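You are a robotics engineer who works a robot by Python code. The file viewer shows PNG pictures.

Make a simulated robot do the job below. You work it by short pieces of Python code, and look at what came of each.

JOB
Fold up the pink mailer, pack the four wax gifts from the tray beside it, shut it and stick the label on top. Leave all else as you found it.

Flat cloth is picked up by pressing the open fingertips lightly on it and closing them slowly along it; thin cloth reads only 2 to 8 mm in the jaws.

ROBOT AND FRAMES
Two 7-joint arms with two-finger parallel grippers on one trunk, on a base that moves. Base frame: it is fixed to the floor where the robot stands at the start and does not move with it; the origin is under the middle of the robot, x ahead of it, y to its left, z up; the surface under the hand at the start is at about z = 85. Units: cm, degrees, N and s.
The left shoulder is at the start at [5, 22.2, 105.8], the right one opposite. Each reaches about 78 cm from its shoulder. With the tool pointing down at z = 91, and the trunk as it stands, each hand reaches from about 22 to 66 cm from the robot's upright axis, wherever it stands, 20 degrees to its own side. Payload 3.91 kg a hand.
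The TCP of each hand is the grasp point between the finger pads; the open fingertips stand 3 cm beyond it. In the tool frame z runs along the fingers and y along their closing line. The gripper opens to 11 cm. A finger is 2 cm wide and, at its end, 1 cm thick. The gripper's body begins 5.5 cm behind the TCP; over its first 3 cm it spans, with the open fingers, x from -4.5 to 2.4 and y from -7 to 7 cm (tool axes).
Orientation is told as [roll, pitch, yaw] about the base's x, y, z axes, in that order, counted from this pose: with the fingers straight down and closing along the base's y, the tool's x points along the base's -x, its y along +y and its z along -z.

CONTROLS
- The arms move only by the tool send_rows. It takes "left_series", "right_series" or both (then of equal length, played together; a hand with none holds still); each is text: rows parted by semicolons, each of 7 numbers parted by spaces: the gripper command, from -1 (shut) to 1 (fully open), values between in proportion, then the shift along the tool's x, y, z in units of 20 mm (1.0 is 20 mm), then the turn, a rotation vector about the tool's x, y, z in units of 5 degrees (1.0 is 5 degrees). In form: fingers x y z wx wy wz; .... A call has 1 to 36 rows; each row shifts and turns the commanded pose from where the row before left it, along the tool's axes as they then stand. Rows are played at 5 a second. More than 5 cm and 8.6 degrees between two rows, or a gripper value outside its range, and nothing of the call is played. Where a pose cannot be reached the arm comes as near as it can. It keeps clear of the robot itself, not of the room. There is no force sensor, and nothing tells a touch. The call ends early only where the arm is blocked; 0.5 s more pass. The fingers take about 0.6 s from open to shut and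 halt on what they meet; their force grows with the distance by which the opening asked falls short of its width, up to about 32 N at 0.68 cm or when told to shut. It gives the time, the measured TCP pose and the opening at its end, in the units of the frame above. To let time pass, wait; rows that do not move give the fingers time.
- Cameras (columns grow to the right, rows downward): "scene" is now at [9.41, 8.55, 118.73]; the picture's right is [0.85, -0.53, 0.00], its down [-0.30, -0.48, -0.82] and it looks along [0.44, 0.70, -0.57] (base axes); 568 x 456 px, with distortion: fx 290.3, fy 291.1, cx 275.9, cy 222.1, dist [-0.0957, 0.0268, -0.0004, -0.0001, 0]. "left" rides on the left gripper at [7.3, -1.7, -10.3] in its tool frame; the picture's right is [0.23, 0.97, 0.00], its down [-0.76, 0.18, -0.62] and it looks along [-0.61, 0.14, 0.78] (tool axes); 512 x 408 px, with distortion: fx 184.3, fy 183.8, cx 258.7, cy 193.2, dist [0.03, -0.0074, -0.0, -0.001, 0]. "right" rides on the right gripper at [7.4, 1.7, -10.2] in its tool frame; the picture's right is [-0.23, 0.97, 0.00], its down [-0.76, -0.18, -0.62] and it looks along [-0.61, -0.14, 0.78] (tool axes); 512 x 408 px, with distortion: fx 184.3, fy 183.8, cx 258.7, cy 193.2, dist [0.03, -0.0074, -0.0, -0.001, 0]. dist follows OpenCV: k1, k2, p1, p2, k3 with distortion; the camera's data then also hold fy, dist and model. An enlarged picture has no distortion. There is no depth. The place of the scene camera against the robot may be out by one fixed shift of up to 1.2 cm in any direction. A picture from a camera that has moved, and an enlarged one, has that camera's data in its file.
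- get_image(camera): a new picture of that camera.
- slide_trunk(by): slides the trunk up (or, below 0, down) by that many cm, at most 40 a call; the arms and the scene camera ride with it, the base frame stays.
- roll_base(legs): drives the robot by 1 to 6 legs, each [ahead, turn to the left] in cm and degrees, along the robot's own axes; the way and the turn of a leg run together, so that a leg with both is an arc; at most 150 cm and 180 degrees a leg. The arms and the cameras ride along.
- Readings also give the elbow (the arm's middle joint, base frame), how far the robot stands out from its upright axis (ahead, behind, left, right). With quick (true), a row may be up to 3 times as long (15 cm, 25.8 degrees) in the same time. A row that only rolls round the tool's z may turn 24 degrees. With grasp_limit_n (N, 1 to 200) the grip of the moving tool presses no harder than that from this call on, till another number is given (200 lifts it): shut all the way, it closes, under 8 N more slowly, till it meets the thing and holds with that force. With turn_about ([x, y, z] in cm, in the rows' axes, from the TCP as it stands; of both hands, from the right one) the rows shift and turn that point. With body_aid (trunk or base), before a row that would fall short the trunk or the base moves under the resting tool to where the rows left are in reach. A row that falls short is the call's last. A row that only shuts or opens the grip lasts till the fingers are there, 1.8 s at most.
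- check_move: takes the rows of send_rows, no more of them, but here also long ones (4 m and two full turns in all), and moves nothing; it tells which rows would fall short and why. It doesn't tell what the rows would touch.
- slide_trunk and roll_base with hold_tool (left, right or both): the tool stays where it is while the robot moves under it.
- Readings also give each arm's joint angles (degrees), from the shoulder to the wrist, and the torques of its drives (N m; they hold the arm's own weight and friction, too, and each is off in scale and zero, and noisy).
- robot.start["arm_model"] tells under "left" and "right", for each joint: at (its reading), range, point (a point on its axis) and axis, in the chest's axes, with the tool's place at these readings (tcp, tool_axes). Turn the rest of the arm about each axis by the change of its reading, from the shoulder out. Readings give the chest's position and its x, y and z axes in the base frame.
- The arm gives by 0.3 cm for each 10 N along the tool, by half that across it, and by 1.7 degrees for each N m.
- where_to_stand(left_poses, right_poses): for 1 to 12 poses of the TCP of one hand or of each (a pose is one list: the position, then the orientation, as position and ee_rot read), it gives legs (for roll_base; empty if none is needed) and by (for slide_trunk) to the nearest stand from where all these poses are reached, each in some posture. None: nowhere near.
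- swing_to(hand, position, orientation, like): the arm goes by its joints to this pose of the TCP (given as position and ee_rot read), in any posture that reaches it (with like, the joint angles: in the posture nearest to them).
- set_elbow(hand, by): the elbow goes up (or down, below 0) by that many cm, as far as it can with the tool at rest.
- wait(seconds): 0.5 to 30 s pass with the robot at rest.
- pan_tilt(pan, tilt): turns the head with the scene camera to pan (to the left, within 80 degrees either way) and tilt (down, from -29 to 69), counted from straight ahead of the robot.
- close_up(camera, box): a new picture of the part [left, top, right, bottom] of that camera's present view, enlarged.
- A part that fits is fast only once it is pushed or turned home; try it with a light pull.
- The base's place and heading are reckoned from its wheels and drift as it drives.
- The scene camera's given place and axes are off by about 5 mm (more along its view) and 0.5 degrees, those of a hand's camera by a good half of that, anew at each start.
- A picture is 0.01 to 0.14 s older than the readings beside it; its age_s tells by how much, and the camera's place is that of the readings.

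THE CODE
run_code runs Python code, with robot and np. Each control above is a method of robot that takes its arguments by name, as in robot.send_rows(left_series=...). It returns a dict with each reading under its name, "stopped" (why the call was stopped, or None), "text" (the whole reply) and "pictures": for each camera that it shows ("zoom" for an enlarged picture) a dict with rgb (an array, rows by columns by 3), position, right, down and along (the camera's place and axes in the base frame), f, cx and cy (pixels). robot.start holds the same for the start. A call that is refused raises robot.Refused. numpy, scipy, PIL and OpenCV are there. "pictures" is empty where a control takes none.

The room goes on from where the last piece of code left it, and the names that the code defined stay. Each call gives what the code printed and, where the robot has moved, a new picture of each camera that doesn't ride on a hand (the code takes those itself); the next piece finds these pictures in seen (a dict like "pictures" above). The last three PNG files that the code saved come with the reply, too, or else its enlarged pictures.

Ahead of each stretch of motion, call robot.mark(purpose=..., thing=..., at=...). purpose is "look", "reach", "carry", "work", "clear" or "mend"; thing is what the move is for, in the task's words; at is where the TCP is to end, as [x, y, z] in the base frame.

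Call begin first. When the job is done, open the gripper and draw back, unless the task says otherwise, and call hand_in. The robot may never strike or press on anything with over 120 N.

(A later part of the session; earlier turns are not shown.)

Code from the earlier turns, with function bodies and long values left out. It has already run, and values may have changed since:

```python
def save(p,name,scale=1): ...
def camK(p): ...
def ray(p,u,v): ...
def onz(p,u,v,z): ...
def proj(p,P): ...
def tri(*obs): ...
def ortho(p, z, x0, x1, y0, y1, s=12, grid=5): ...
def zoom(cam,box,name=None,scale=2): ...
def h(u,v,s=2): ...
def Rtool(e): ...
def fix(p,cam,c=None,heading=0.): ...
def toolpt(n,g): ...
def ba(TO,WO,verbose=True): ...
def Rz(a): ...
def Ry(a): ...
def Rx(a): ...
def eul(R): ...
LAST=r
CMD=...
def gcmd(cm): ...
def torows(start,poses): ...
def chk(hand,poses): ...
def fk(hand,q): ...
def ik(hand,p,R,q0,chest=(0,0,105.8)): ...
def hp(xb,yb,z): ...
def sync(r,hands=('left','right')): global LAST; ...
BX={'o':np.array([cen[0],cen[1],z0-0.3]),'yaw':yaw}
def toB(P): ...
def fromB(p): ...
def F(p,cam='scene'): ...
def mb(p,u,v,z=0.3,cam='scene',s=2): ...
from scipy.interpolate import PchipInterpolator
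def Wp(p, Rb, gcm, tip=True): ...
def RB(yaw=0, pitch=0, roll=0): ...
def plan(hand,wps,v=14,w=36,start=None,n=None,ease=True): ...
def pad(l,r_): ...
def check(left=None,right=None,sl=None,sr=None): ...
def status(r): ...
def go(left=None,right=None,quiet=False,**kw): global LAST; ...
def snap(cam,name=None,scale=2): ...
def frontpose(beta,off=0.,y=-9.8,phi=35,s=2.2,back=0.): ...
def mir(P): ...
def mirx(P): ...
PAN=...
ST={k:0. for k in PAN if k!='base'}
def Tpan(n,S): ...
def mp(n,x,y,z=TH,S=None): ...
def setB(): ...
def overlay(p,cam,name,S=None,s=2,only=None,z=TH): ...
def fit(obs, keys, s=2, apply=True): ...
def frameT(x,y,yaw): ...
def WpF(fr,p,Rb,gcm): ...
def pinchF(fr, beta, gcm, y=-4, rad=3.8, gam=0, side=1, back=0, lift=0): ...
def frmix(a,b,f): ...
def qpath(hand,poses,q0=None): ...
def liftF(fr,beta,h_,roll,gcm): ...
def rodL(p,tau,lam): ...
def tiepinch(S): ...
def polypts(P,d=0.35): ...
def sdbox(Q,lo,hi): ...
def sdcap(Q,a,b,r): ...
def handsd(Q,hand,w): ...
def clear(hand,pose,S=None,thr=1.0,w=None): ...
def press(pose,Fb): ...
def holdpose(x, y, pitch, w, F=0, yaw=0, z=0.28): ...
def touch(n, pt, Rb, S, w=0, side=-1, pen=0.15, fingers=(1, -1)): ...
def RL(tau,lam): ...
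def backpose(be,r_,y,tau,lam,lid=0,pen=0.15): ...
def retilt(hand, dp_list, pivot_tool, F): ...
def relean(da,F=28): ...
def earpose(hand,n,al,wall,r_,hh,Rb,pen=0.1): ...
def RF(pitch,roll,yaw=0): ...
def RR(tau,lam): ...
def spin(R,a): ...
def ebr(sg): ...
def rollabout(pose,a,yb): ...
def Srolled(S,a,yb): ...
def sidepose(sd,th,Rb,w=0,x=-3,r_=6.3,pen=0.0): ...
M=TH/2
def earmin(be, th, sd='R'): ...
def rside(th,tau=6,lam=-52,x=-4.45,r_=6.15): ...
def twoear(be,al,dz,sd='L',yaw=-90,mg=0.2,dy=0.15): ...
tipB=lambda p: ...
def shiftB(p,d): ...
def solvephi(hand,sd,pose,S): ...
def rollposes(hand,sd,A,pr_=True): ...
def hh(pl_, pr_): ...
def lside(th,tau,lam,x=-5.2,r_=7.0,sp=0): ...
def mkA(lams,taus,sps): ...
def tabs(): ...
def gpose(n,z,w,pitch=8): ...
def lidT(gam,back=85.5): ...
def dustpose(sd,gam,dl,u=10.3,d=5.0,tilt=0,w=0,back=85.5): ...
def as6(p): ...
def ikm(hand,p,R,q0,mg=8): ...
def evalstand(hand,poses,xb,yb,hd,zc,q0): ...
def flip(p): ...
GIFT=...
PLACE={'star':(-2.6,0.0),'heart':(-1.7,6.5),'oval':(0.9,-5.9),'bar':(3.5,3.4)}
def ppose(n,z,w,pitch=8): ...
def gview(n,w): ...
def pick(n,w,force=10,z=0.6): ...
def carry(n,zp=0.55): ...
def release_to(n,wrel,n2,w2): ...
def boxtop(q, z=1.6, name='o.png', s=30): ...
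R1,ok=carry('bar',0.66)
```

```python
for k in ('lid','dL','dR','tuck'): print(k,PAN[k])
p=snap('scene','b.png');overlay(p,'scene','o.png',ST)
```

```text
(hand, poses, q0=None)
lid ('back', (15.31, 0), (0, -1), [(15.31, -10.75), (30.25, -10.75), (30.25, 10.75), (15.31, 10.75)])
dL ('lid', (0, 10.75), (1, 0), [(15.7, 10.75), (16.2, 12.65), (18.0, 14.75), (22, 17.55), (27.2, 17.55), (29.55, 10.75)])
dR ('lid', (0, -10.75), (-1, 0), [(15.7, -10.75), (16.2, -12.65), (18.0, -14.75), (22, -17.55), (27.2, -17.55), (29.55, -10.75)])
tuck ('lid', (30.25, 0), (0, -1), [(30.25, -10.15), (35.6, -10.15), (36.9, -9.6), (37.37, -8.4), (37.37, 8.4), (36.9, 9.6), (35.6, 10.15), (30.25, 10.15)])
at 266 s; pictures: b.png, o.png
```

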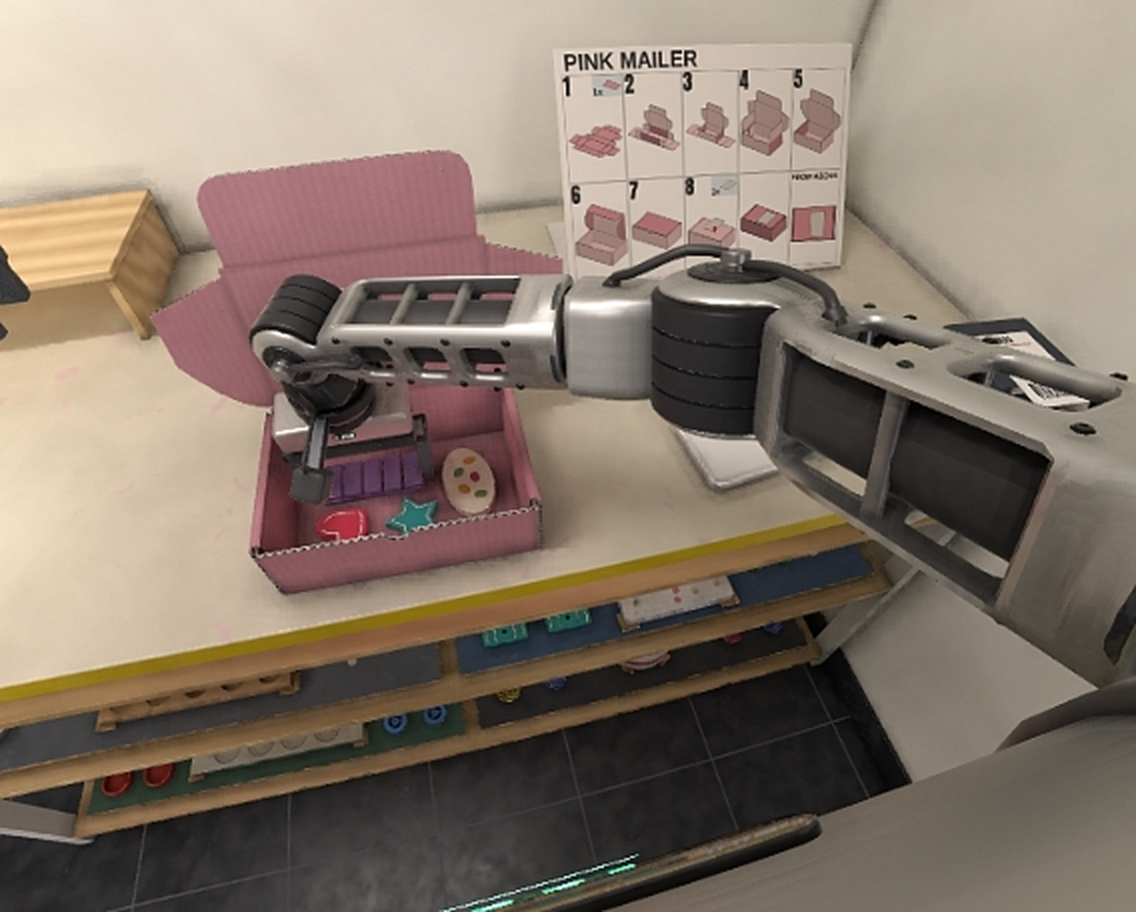

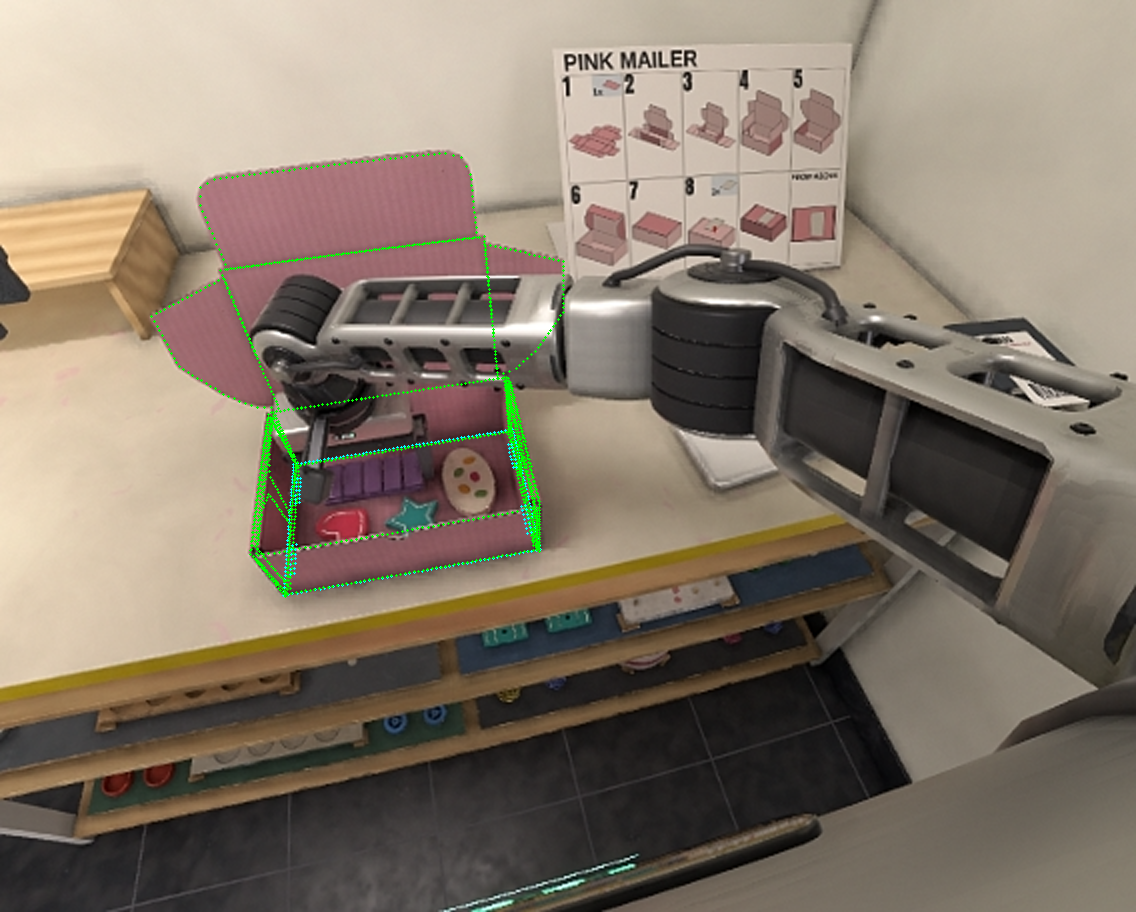

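```python
g0=180-ST['back']-ST['lid'];print(g0)
def dp(sd,gam,dl,u,d,tilt,w):
    p,S=dustpose(sd,gam,dl,u,d,tilt,w);S['dL']=S['dR']=dl
    return (flip(p) if sd=='R' else p),S
seq=[(g0,0),(93,30),(88,60),(84,90),(70,92),(55,92),(42,92),(35,92)]
np.set_printoptions(linewidth=200,suppress=True,precision=1)
qL=np.array(LAST['left_joints'] if 'left_joints' in LAST else [88.9,45.2,-73.8,79.4,86.3,-104.9,-57.8]);qR=np.array([68.0,-4.7,-88.9,57.5,-117.6,77.7,-30])
print([k for k in LAST if 'left' in k])
for sd,hand,q0,opts in(('L','left',qL,[(10,5,0),(9.8,5,-10),(9.8,5,-15)]),('R','right',qR,[(10.3,5,0),(10.0,5,5),(10.0,5,10)])):
    for u,d,t in opts:
        P=[dp(sd,g,dl,u,d,t,0.3) for g,dl in seq]
        print(sd,u,d,t)
        print(qpath(hand,[p for p,S in P],q0))
        print([{k:v for k,v in clear(hand,p,S,thr=1.2).items() if not k.startswith('d'+sd+':f')} for p,S in P])
```

```text
96.3304001939779
['left_position', 'left_ee_rot', 'left_opening', 'left_joint angles', 'left_joint torques', 'left_elbow', 'trunk travel left (down, up)']
L 10 5 0
[[  85.4   23.6  -77.8   56.8   84.1 -101.8  -58.8    0. ]
 [  83.2   30.8  -75.8   74.2   83.4 -100.9  -19.2    0. ]
 [  80.3   34.8  -73.9   88.8   80.1  -99.    20.3    0. ]
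 [  77.6   34.2  -72.2   96.1   75.6  -98.4   57.     0. ]
 [  72.2   41.   -73.8  114.5   60.9  -91.9   69.4    0. ]
 [  64.7   45.8  -79.1  128.    37.4  -87.1   79.7    0. ]
 [  56.5   47.6  -86.4  132.7   11.3  -84.4   87.7    0. ]
 [  52.    47.7  -90.7  132.    -3.6  -83.1   92.     0. ]]
[{'tuck:body': 0.96}, {'tuck:body': 0.73}, {'tuck:body': 0.39}, {'tuck:body': -0.03}, {'tuck:body': -0.09}, {'tuck:body': -0.09}, {'tuck:body': -0.09}, {'tuck:body': -0.09, 'eFL:f+': 0.77, 'oL:f+': 0.54, 'sL:f+': 0.47, 'sL:f-': 1.03, 'iL:f+': 0.47, 'iL:f-': 1.03}]
L 9.8 5 -10
[[  87.    19.3  -82.3   55.8   79.  -104.7  -56.9    0. ]
 [  85.2   23.7  -79.7   66.1   81.  -107.6  -20.4    0. ]
 [  82.3   27.9  -76.3   77.5   82.6 -106.5   17.1    0. ]
 [  79.1   29.8  -73.    84.9   82.6 -103.    51.8    0. ]
 [  74.3   37.9  -73.3  105.4   71.   -94.9   64.1    0. ]
 [  67.9   44.   -76.9  121.5   51.5  -88.2   74.4    0. ]
 [  60.7   46.9  -82.7  129.4   28.2  -84.3   82.7    0. ]
 [  56.2   47.5  -86.5  130.9   14.   -82.6   87.     0. ]]
[{'tuck:body': -0.9}, {'tuck:body': -1.12}, {'tuck:body': -1.28}, {'tuck:body': -1.28}, {'tuck:body': -1.26}, {'tuck:body': -1.26}, {'tuck:body': -1.26}, {'tuck:body': -1.26, 'eFL:f+': 0.77, 'oL:f+': 0.54, 'sL:f+': 0.46, 'sL:f-': 1.03, 'iL:f+': 0.46, 'iL:f-': 1.02}]
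L 9.8 5 -15
[[  87.6   17.   -84.6   54.8   76.7 -106.3  -56.2    0. ]
 [  85.9   20.   -81.5   61.5   79.7 -110.7  -21.7    0. ]
 [  82.9   24.2  -77.2   71.3   83.2 -110.3   15.     0. ]
 [  79.6   27.2  -73.    78.7   85.3 -105.9   49.2    0. ]
 [  74.8   36.1  -72.7  100.5   75.2  -97.2   61.4    0. ]
 [  68.9   42.7  -75.5  117.7   57.6  -89.5   71.5    0. ]
 [  62.1   46.2  -80.6  127.1   36.   -84.8   79.8    0. ]
 [  57.9   47.2  -84.1  129.5   22.4  -82.8   84.1    0. ]]
[{'tuck:body': -1.3, 'tuck:wrist': 0.94}, {'tuck:body': -1.28, 'tuck:wrist': 0.9}, {'tuck:body': -1.01, 'tuck:wrist': 0.82}, {'tuck:body': -1.28, 'tuck:wrist': 0.71}, {'tuck:body': -1.42, 'tuck:wrist': 0.71}, {'tuck:body': -1.42, 'tuck:wrist': 0.71}, {'tuck:body': -1.42, 'tuck:wrist': 0.71}, {'tuck:body': -1.42, 'tuck:wrist': 0.71, 'eFL:f+': 0.83, 'oL:f+': 0.59, 'sL:f+': 0.53, 'sL:f-': 1.06, 'iL:f+': 0.53, 'iL:f-': 1.06}]
R 10.3 5 0
[[  84.3   16.9  -74.8   57.1  -97.9  103.1  -49.1    0. ]
 [  81.6   22.7  -72.6   73.8  -99.2  103.1   -9.3    0. ]
 [  78.4   24.9  -70.7   87.  -103.4  102.5   30.     0. ]
 [  75.4   22.8  -69.    92.7 -108.9  103.1   65.8    0. ]
 [  70.9   27.5  -72.5  110.5 -123.3   99.4   78.3    0. ]
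 [  65.7   30.2  -80.8  123.1 -144.8   97.7   88.3    0. ]
 [  68.1   29.9  -98.4  127.3 -164.    96.   101.9    0. ]
 [  86.5   19.8 -124.9  126.5 -164.    93.7  127.5    0. ]]
[{'tuck:cam': 1.11}, {}, {}, {}, {}, {}, {}, {'eFR:f+': 0.94, 'oR:f+': 0.7, 'sR:f+': 0.64, 'sR:f-': 1.13, 'iR:f+': 0.64, 'iR:f-': 1.13}]
R 10.0 5 5
[[  82.6   19.5  -72.4   59.   -95.9  100.8  -49.5    0. ]
 [  79.4   26.2  -70.5   78.4  -99.3   99.2   -8.6    0. ]
 [  76.2   27.8  -69.3   92.5 -106.5   99.2   31.5    0. ]
 [  73.4   24.   -68.4   97.6 -114.2  102.2   67.8    0. ]
 [  68.7   27.9  -72.8  113.9 -129.9   99.4   79.9    0. ]
 [  63.5   30.1  -82.4  124.8 -152.7   98.1   89.3    0. ]
 [  80.8   25.1 -114.9  127.  -164.    94.3  117.1    0. ]
 [  92.    11.7 -134.6  125.2 -164.    95.3  139.4    0. ]]
[{}, {}, {}, {}, {}, {}, {}, {'eFR:f+': 0.72, 'oR:f+': 0.49, 'sR:f+': 0.41, 'sR:f-': 1.0, 'iR:f+': 0.41, 'iR:f-': 1.0}]
R 10.0 5 10
[[  80.9   21.9  -69.9   60.4  -93.8   98.8  -50.3    0. ]
 [  77.3   29.5  -68.2   82.6  -99.4   95.6   -8.3    0. ]
 [  73.8   30.5  -67.5   97.8 -109.8   96.3   32.9    0. ]
 [  71.2   24.8  -67.4  102.3 -119.9  102.1   69.5    0. ]
 [  66.3   28.2  -73.   117.2 -136.9  100.1   81.1    0. ]
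 [  61.    30.   -83.8  126.4 -160.8   99.    90.     0. ]
 [  89.3   17.7 -127.2  126.7 -164.    95.3  130.5    0. ]
 [  93.9    4.7 -141.   123.9 -164.    98.9  148.     0. ]]
[{}, {}, {}, {}, {}, {}, {}, {'eFR:f+': 0.69, 'oR:f+': 0.45, 'sR:f+': 0.37, 'sR:f-': 0.98, 'iR:f+': 0.37, 'iR:f-': 0.98}]
at 266 s; pictures: none, as the robot has not moved
```

```python
DU={'L':(10.2,5.4,0),'R':(10.1,5.0,3)}
def dpose(sd,gam,dl,w,du=0):
    u,d,t=DU[sd];return dp(sd,gam,dl,u+du,d,t,w)
hL=dpose('L',g0,0,3.0,4.2)[0];hR=dpose('R',g0,0,3.0,4.4)[0]
print(tipB(hL),tipB(hR))
t=tipB(CMD['right']);st=[CMD['right'][0],CMD['right'][1],gcmd(10.8)]
a=Wp([t[0],t[1],3.0],RB(0,8,0),10.8);b=Wp([2.6,2.6,9.6],RB(0,8,0),9.0)
c=Wp([2.0,-5,17],RB(-30,5,0),5.5);d=Wp([5.0,-13.5,23.3],RB(-68,0,0),3.0)
R1=plan('right',[a+(9,),b+(14,),c+(18,),d+(18,),hR+(10,)],w=38,start=st)
L1=plan('left',[hL],n=12);L1=[tuple(CMD['left'])]*(len(R1)-len(L1))+L1
print(check(L1,R1))
print([(i,c) for i,c in((i,clear('right',p,ST,thr=0.8)) for i,p in enumerate(R1)) if c])
print([(i,c) for i,c in((i,clear('left',p,ST,thr=0.8)) for i,p in enumerate(L1)) if c])
print([hh(l,r) for l,r in zip(L1[::3],R1[::3])])
def dustpath(keys,n):
    K=np.array(keys,float);s=np.r_[0,np.cumsum(np.hypot(*np.diff(K,axis=0).T))];f=PchipInterpolator(s,K)
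    w=np.ones(n);w[0]=w[-1]=0.5;return f(np.cumsum(w)/w.sum()*s[-1])
GD=dustpath([(g0,0),(94,30),(91,60),(86,86),(76,93),(60,93),(47,92)],22)
L2=[dpose('L',g,dl,0)[0] for g,dl in GD];R2=[dpose('R',g,dl,0)[0] for g,dl in GD]
print(check(L1[::3]+[L1[-1]]+L2,R1[::3]+[R1[-1]]+R2))
```

```text
[ 9.8 16.1 22.1] [  9.8 -15.8  22.2]
17 rows (step 1): every row is in reach
[]
[]
[16.5, 14.8, 16.7, 18.3, 18.4, 18.1]
29 rows (step 1): every row is in reach
at 266 s; pictures: scene
```

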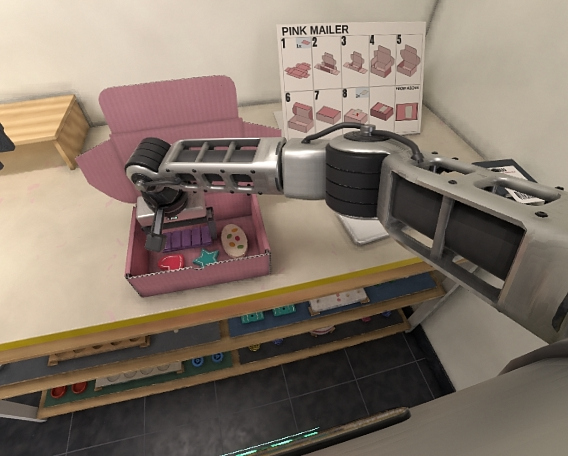

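```python
robot.mark(purpose='clear',thing='wax bar',at=list(map(float,b[0])))
go(None,[tuple(st)],quiet=True,grasp_limit_n=200)
robot.mark(purpose='reach',thing='dust flaps of the mailer lid',at=list(map(float,dpose('R',g0,0,3)[0][0])))
go(L1,R1)
pL=snap('left','a.png');pR=snap('right','b.png');pS=robot.get_image(camera='scene')['pictures']['scene']
overlay(pL,'left','a.png',ST,only=('lid','dL','tuck','sL','back'),z=M);overlay(pR,'right','b.png',ST,only=('lid','dR','dL','tuck','sR','back'),z=M)
```

```text
left tipB [ 9.8 16.2 22.1] err [-0.   0.1  0. ] rot [ 0.2 -0.   0.3] open 3.03 q [89.6, 22.7, -76.3, 54.2, 84.7, -106.4, -60.0] elb [-13.  28.  39.]
right tipB [  9.9 -15.6  21.9] err [ 0.1  0.1 -0.2] rot [-0.2  0.1  0.3] open 2.96 q [90.0, 17.1, -77.4, 54.4, -91.0, 103.5, -50.6] elb [-11. -33.  39.]
t 270.7 stopped None
at 271 s; pictures: scene, a.png, b.png
```

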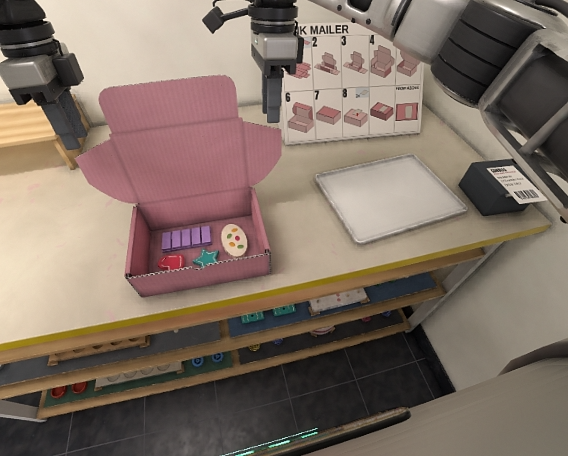

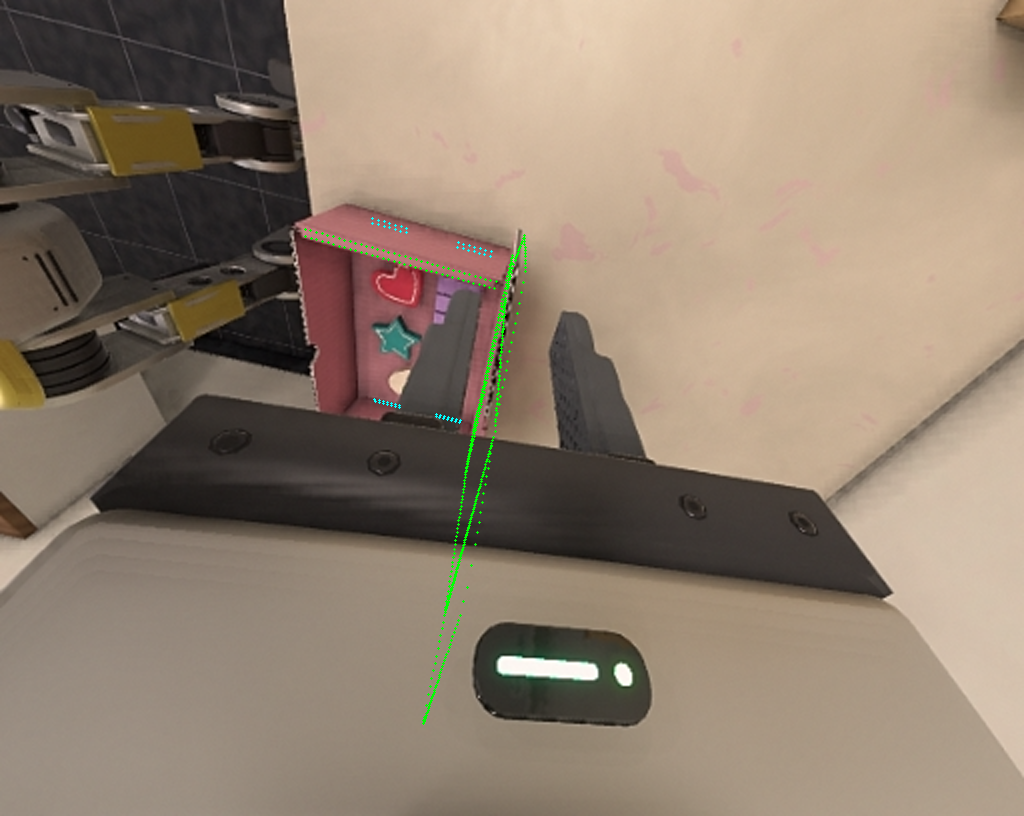

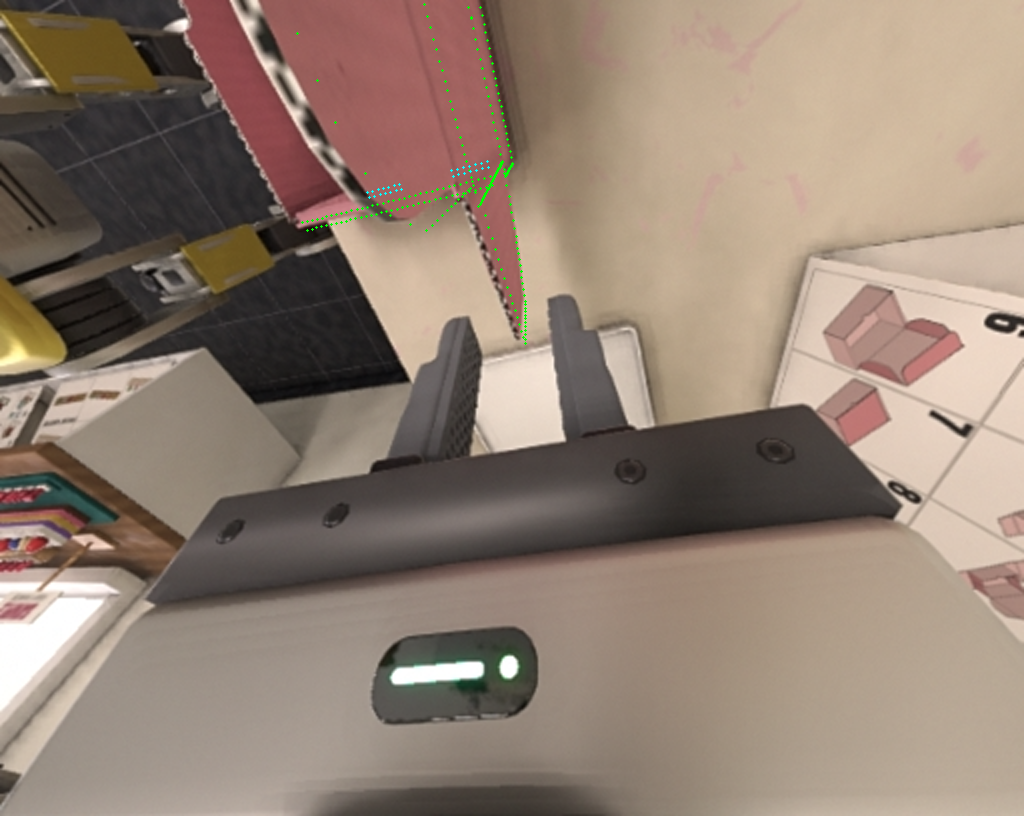

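```python
zL=zoom('left',(220,90,300,170),'a.png');zR=zoom('right',(210,70,320,180),'b.png');zS=zoom('scene',(60,60,300,220),'c.png')
for z_,cam,n,pt in((zL,'left','dL',(27.2,17.55)),(zR,'right','dR',(27.2,-17.55)),(zS,'scene','dL',(27.2,17.55)),(zS,'scene','dR',(27.2,-17.55))):
    print(cam,n,(proj(F(z_,cam),(Tpan(n,ST)@np.array([*pt,M,1]))[None,:3])+.5)*2-.5)
```

```text
left dL [[536.2 462.5]]
right dR [[491.1 754.3]]
scene dL [[ 96.4 541. ]]
scene dR [[1049.2  429.3]]
at 271 s; pictures: a.png, b.png, c.png
```

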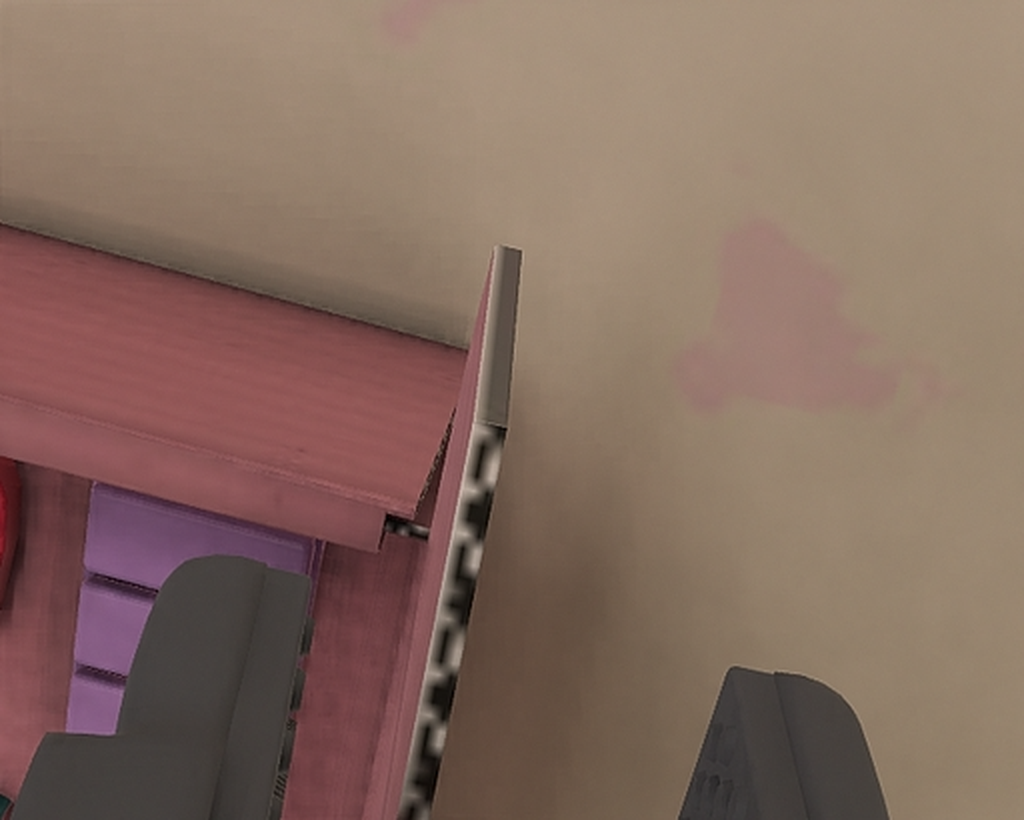

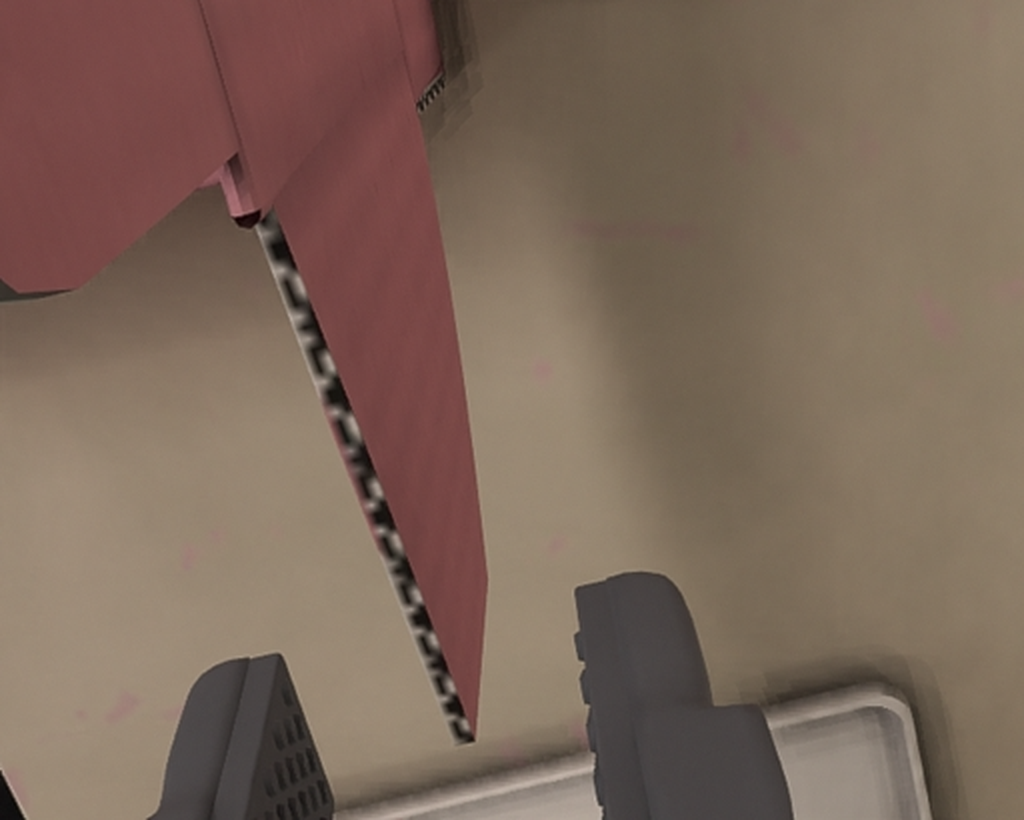

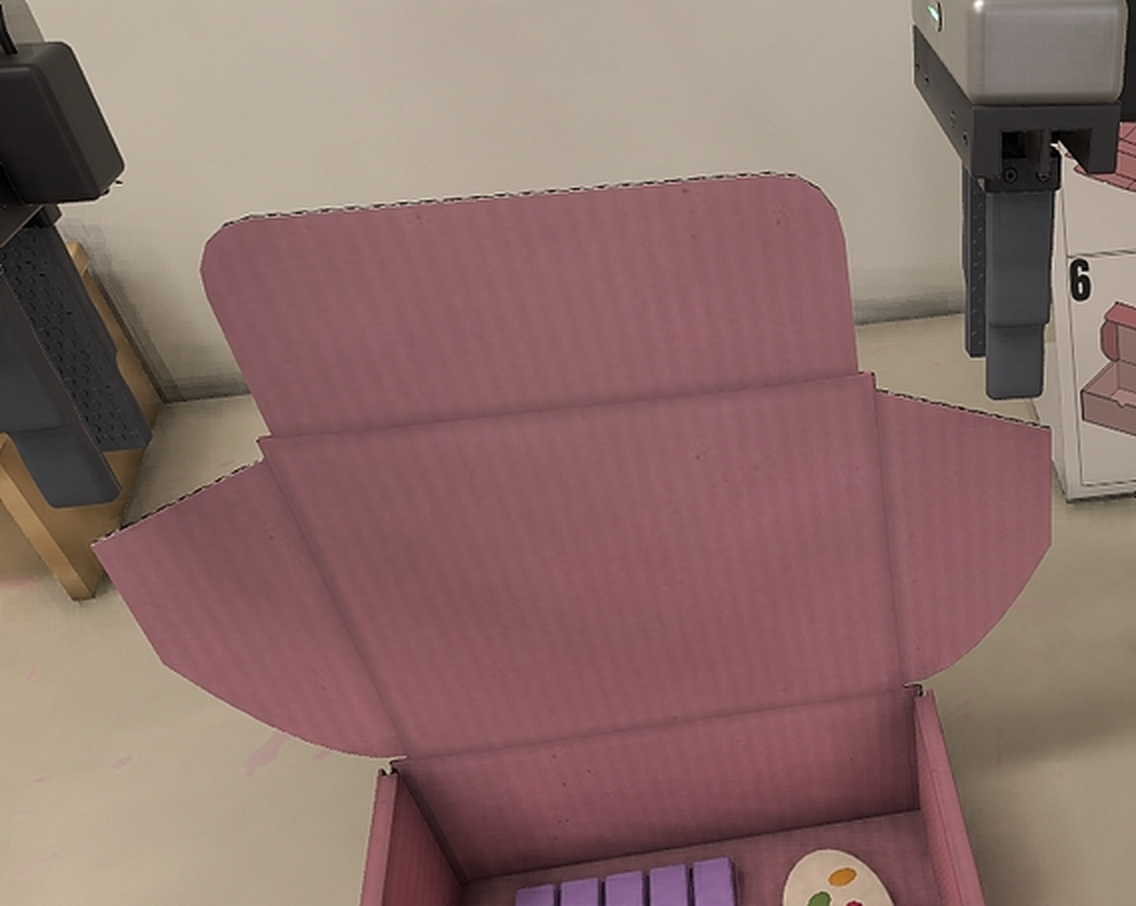

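```python
np.set_printoptions(precision=2)
qL_=F(zL,'left');qR_=F(zR,'right');qS_=F(zS,'scene')
def T3(*a):
    r=tri(*[(q,*h(u,v)) for q,u,v in a]);return r
for nm,a,n,pt in(('L top',[(qL_,490,426),(qS_,94,542)],'dL',(27.2,17.55)),('L low',[(qL_,508,248),(qS_,164,660)],'dL',(22,17.55)),('R top',[(qR_,465,742),(qS_,1049,427)],'dR',(27.2,-17.55)),('R low',[(qR_,480,580),(qS_,1049,544)],'dR',(22,-17.55)),('lidR',[(qR_,248,220),(qS_,874,372)],'lid',(30.25,-10.75))):
    r=T3(*a);P=r[0] if isinstance(r,tuple) else r
    print(nm,toB(P),'model',toB((Tpan(n,ST)@np.array([*pt,M,1]))[:3]),r[1] if isinstance(r,tuple) else '')
```

```text
L top [ 9.08 17.63 19.7 ] model [ 9.43 17.55 19.6 ] [0.16572952911596944, 0.16572952911597552]
L low [ 8.64 17.67 14.5 ] model [ 8.86 17.55 14.44] [0.14958938431913185, 0.1495893843191269]
R top [  9.32 -17.36  19.79] model [  9.57 -17.55  19.59] [0.13506130886607906, 0.13506130886607223]
R low [  8.89 -17.38  14.47] model [  9.   -17.55  14.42] [0.1293434038327106, 0.12934340383272352]
lidR [  9.44 -10.61  22.9 ] model [  9.9  -10.75  22.62] [0.18326430321614245, 0.18326430321615794]
at 271 s; pictures: none, as the robot has not moved
```

```python
o=fromB([-0.2,0.04,0]);ST['x'],ST['y']=float(o[0]),float(o[1]);ST['lid']=-1.4;setB();g0=180-ST['back']-ST['lid'];print(g0,BX)
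gL=dpose('L',g0,0,2.2)[0];gR=dpose('R',g0,0,2.2)[0]
L1=plan('left',[gL],n=5);R1=plan('right',[gR],n=5)
print(check(L1,R1),clear('left',gL,ST),clear('right',gR,ST))
go(L1,R1,quiet=True)
r=go([dpose('L',g0,0,0)[0]],[dpose('R',g0,0,0)[0]],grasp_limit_n=200)
pL=snap('left','a.png');pR=snap('right','b.png')
```

```text
95.90652366724187 {'o': array([36.87, 56.29, 85.05]), 'yaw': 21.118004551013648}
5 rows (step 1): every row is in reach {'dL:f-': 0.84} {'dR:f+': 0.95, 'dR:f-': 0.97}
left tipB [ 9.2  16.27 17.86] err [-0.12  0.11 -0.05] rot [ 0.2  -0.41  0.28] open 0.22 q [84.7, 25.4, -76.3, 59.9, 83.0, -102.2, -57.5] elb [-14.  29.  36.]
right tipB [  9.34 -15.6   17.73] err [ 0.05  0.17 -0.09] rot [-0.38 -0.11  0.19] open 0.19 q [85.5, 19.7, -78.7, 60.3, -92.6, 98.9, -48.0] elb [-11. -34.  37.]
t 273.1 stopped None
at 273 s; pictures: scene, a.png, b.png
```

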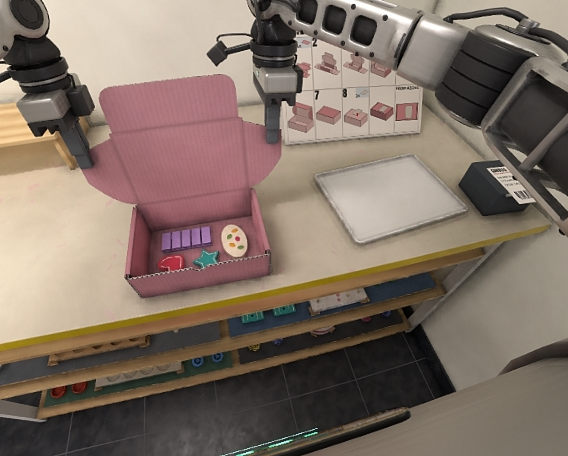

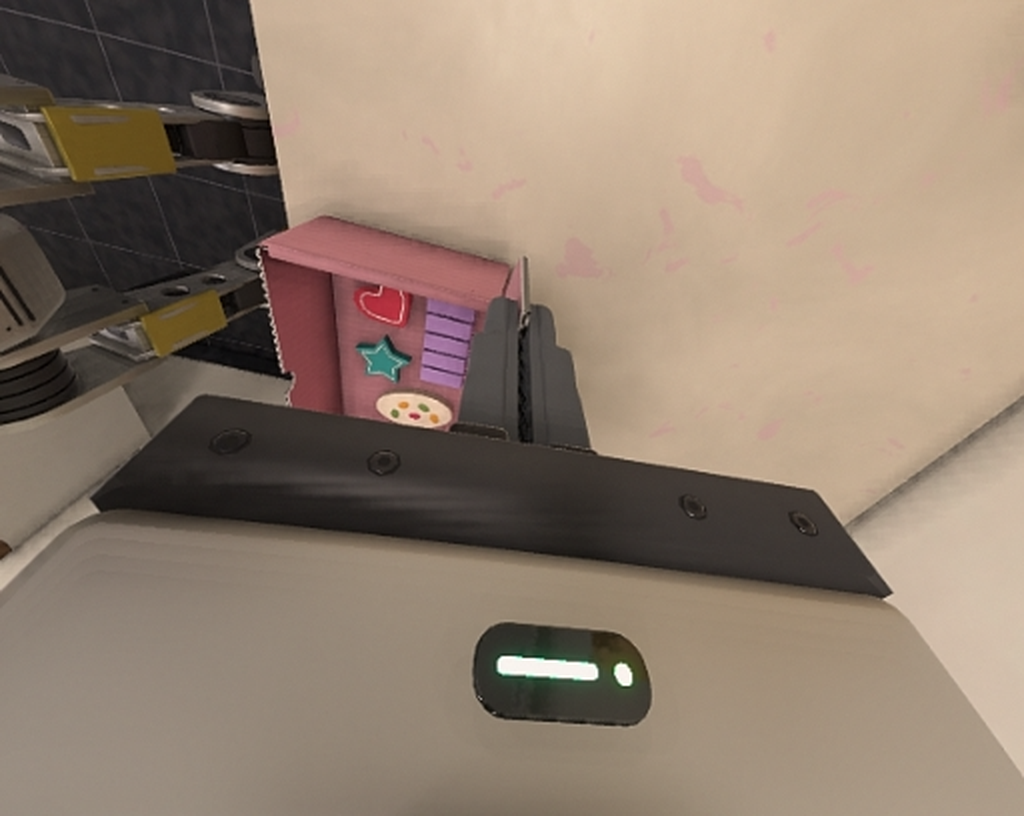

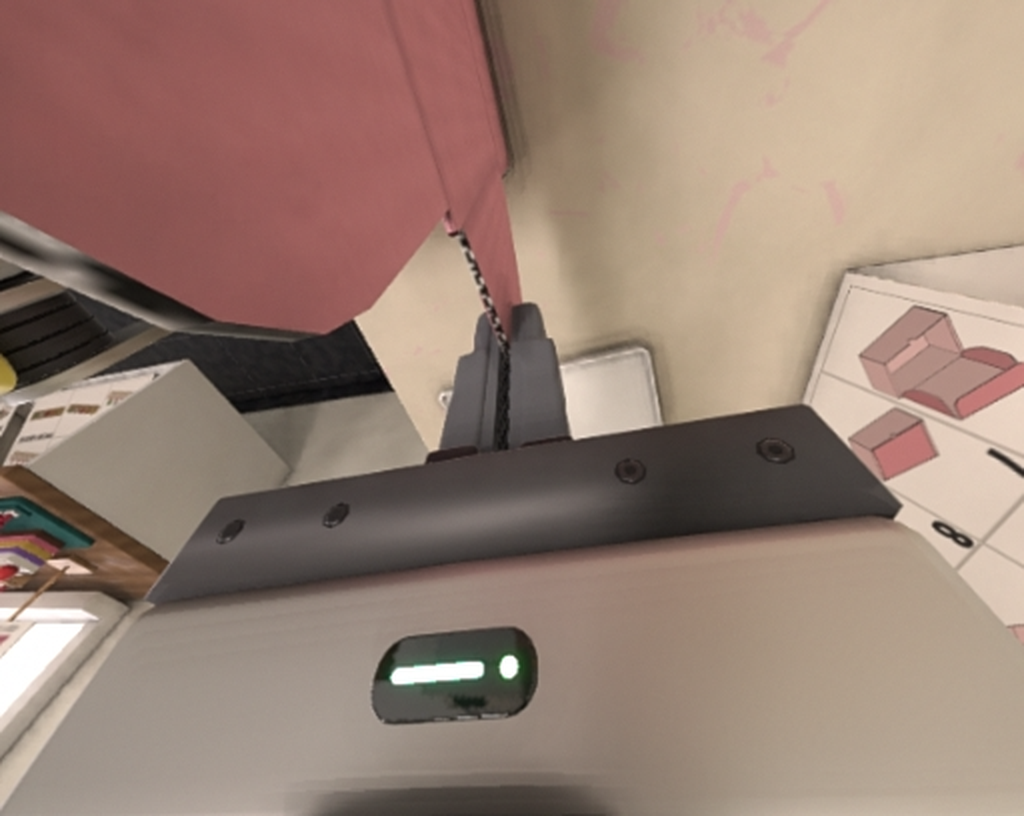

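```python
GD=dustpath([(g0,0),(94,30),(91.5,60),(87,85),(82,92)],16)
L2=[dpose('L',g,dl,0)[0] for g,dl in GD];R2=[dpose('R',g,dl,0)[0] for g,dl in GD]
t_=check(L2,R2);print(t_)
if 'every row' in t_:
    robot.mark(purpose='work',thing='dust flaps of the mailer lid',at=list(map(float,R2[-1][0])))
    go(L2,R2)
    S=dpose('L',82,92,0)[1]
    pL=snap('left','a.png');pR=snap('right','b.png');pS=snap('scene','c.png');overlay(pS,'scene','c.png',S,only=('lid','dL','dR','tuck','sL','sR','front'),z=M)
```

```text
16 rows (step 1): every row is in reach
left tipB [ 1.44 10.74 17.19] err [-0.03  0.18  0.07] rot [ 0.07  0.2  -0.03] open 0.22 q [78.1, 36.3, -74.1, 100.7, 75.2, -96.4, 61.8] elb [-17.  35.  34.]
right tipB [  1.86 -10.49  17.07] err [-0.03  0.09 -0.  ] rot [-0.17  0.2   0.48] open 0.19 q [81.4, 25.8, -79.5, 98.7, -107.2, 94.7, 73.6] elb [-12. -37.  35.]
t 276.8 stopped None
at 277 s; pictures: scene, a.png, b.png, c.png
```

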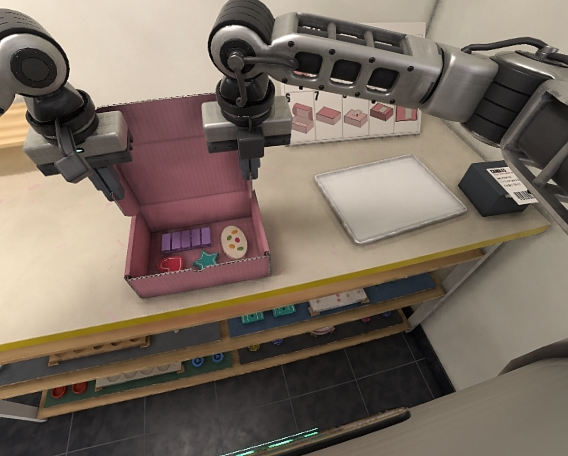

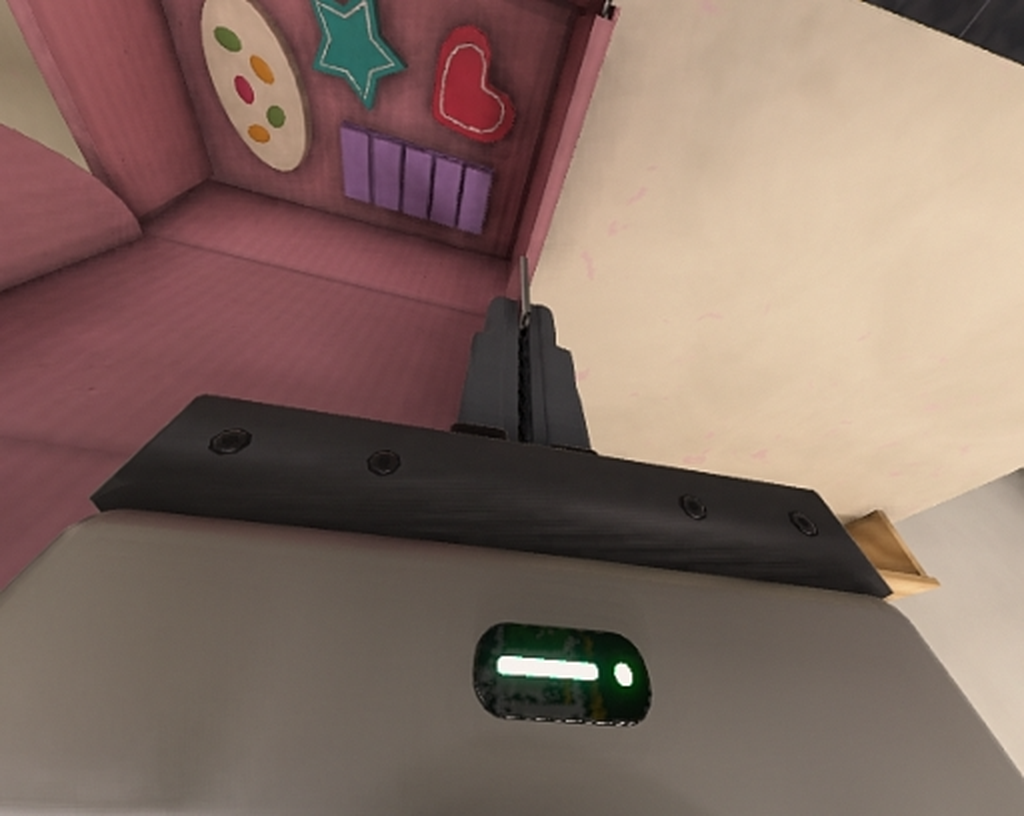

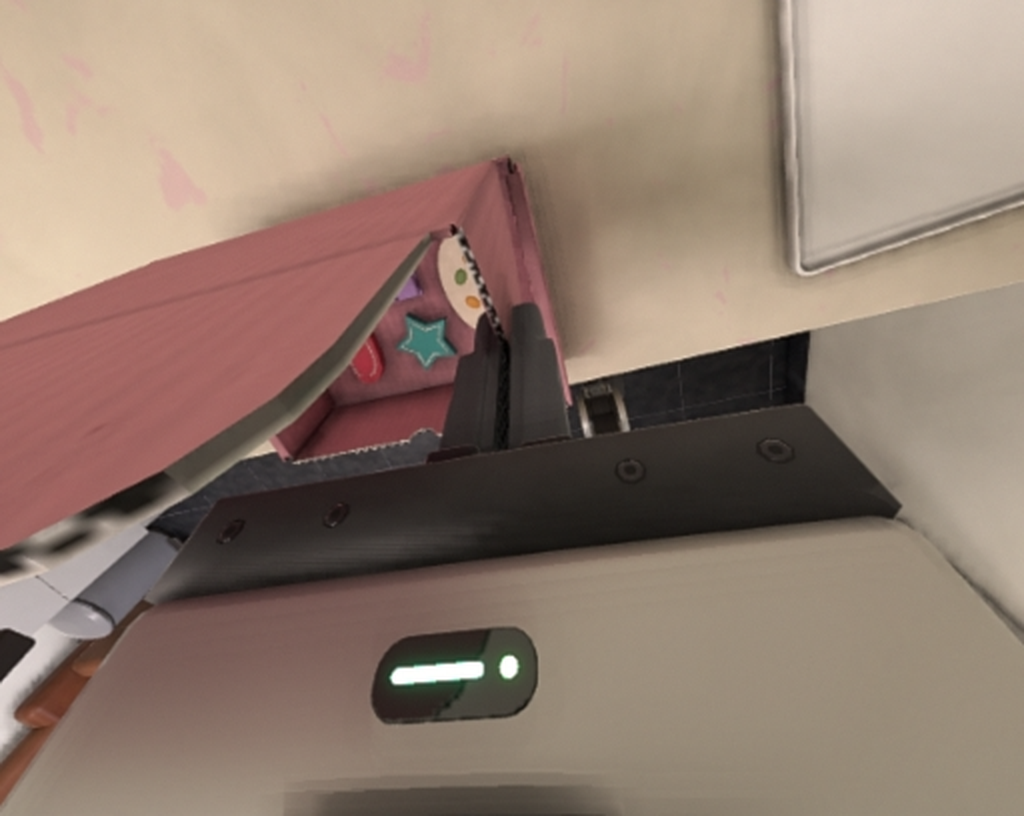

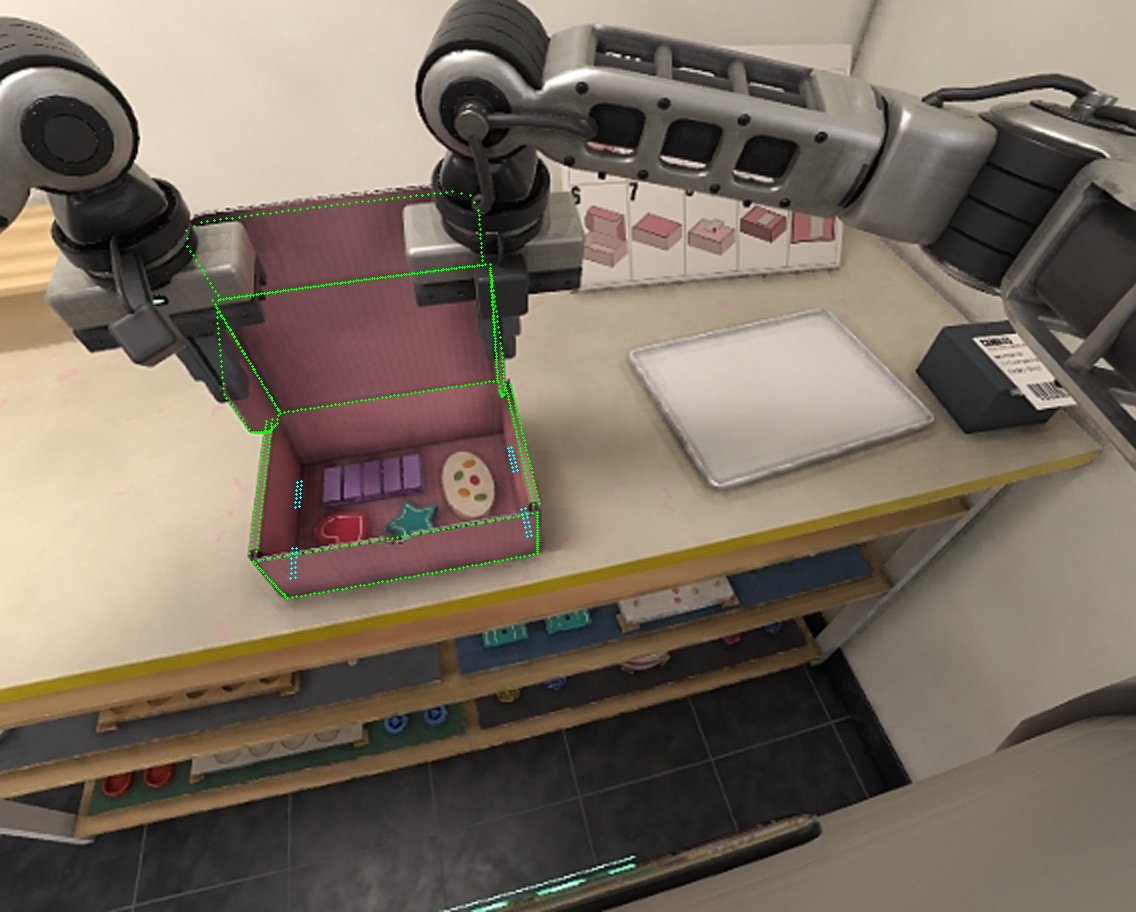

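```python
GD=dustpath([(82,92),(74,93.5),(60,93.5),(46,92)],11)
L2=[dpose('L',g,dl,0)[0] for g,dl in GD];R2=[dpose('R',g,dl,0)[0] for g,dl in GD]
ext=[(dpose('L',46,90,2,du)[0],dpose('R',46,90,2,du)[0]) for du in (0,2,4)]
print(check(L2+[e[0] for e in ext],R2+[e[1] for e in ext]))
t_=check(L2,R2);print(t_)
if 'every row' in t_:
    robot.mark(purpose='work',thing='mailer lid',at=list(map(float,R2[-1][0])))
    go(L2,R2)
    S=dpose('L',46,92,0)[1]
    pL=snap('left','a.png');pR=snap('right','b.png');pS=snap('scene','c.png');overlay(pS,'scene','c.png',S,only=('lid','dL','dR','tuck','sL','sR','front'),z=M)
```

```text
14 rows (step 1): every row is in reach
11 rows (step 1): every row is in reach
left tipB [-2.71 10.65 11.44] err [0.01 0.09 0.08] rot [ 0.09  0.07 -0.01] open 0.22 q [63.7, 48.0, -89.6, 133.4, 20.2, -84.6, 89.0] elb [-23.  39.  29.]
right tipB [ -2.4  -10.53  11.44] err [-0.04  0.05 -0.12] rot [-0.57  0.09  0.4 ] open 0.19 q [72.6, 29.2, -100.6, 127.4, -159.5, 95.3, 103.8] elb [-14. -39.  30.]
t 279.5 stopped None
at 279 s; pictures: scene, a.png, b.png, c.png
```

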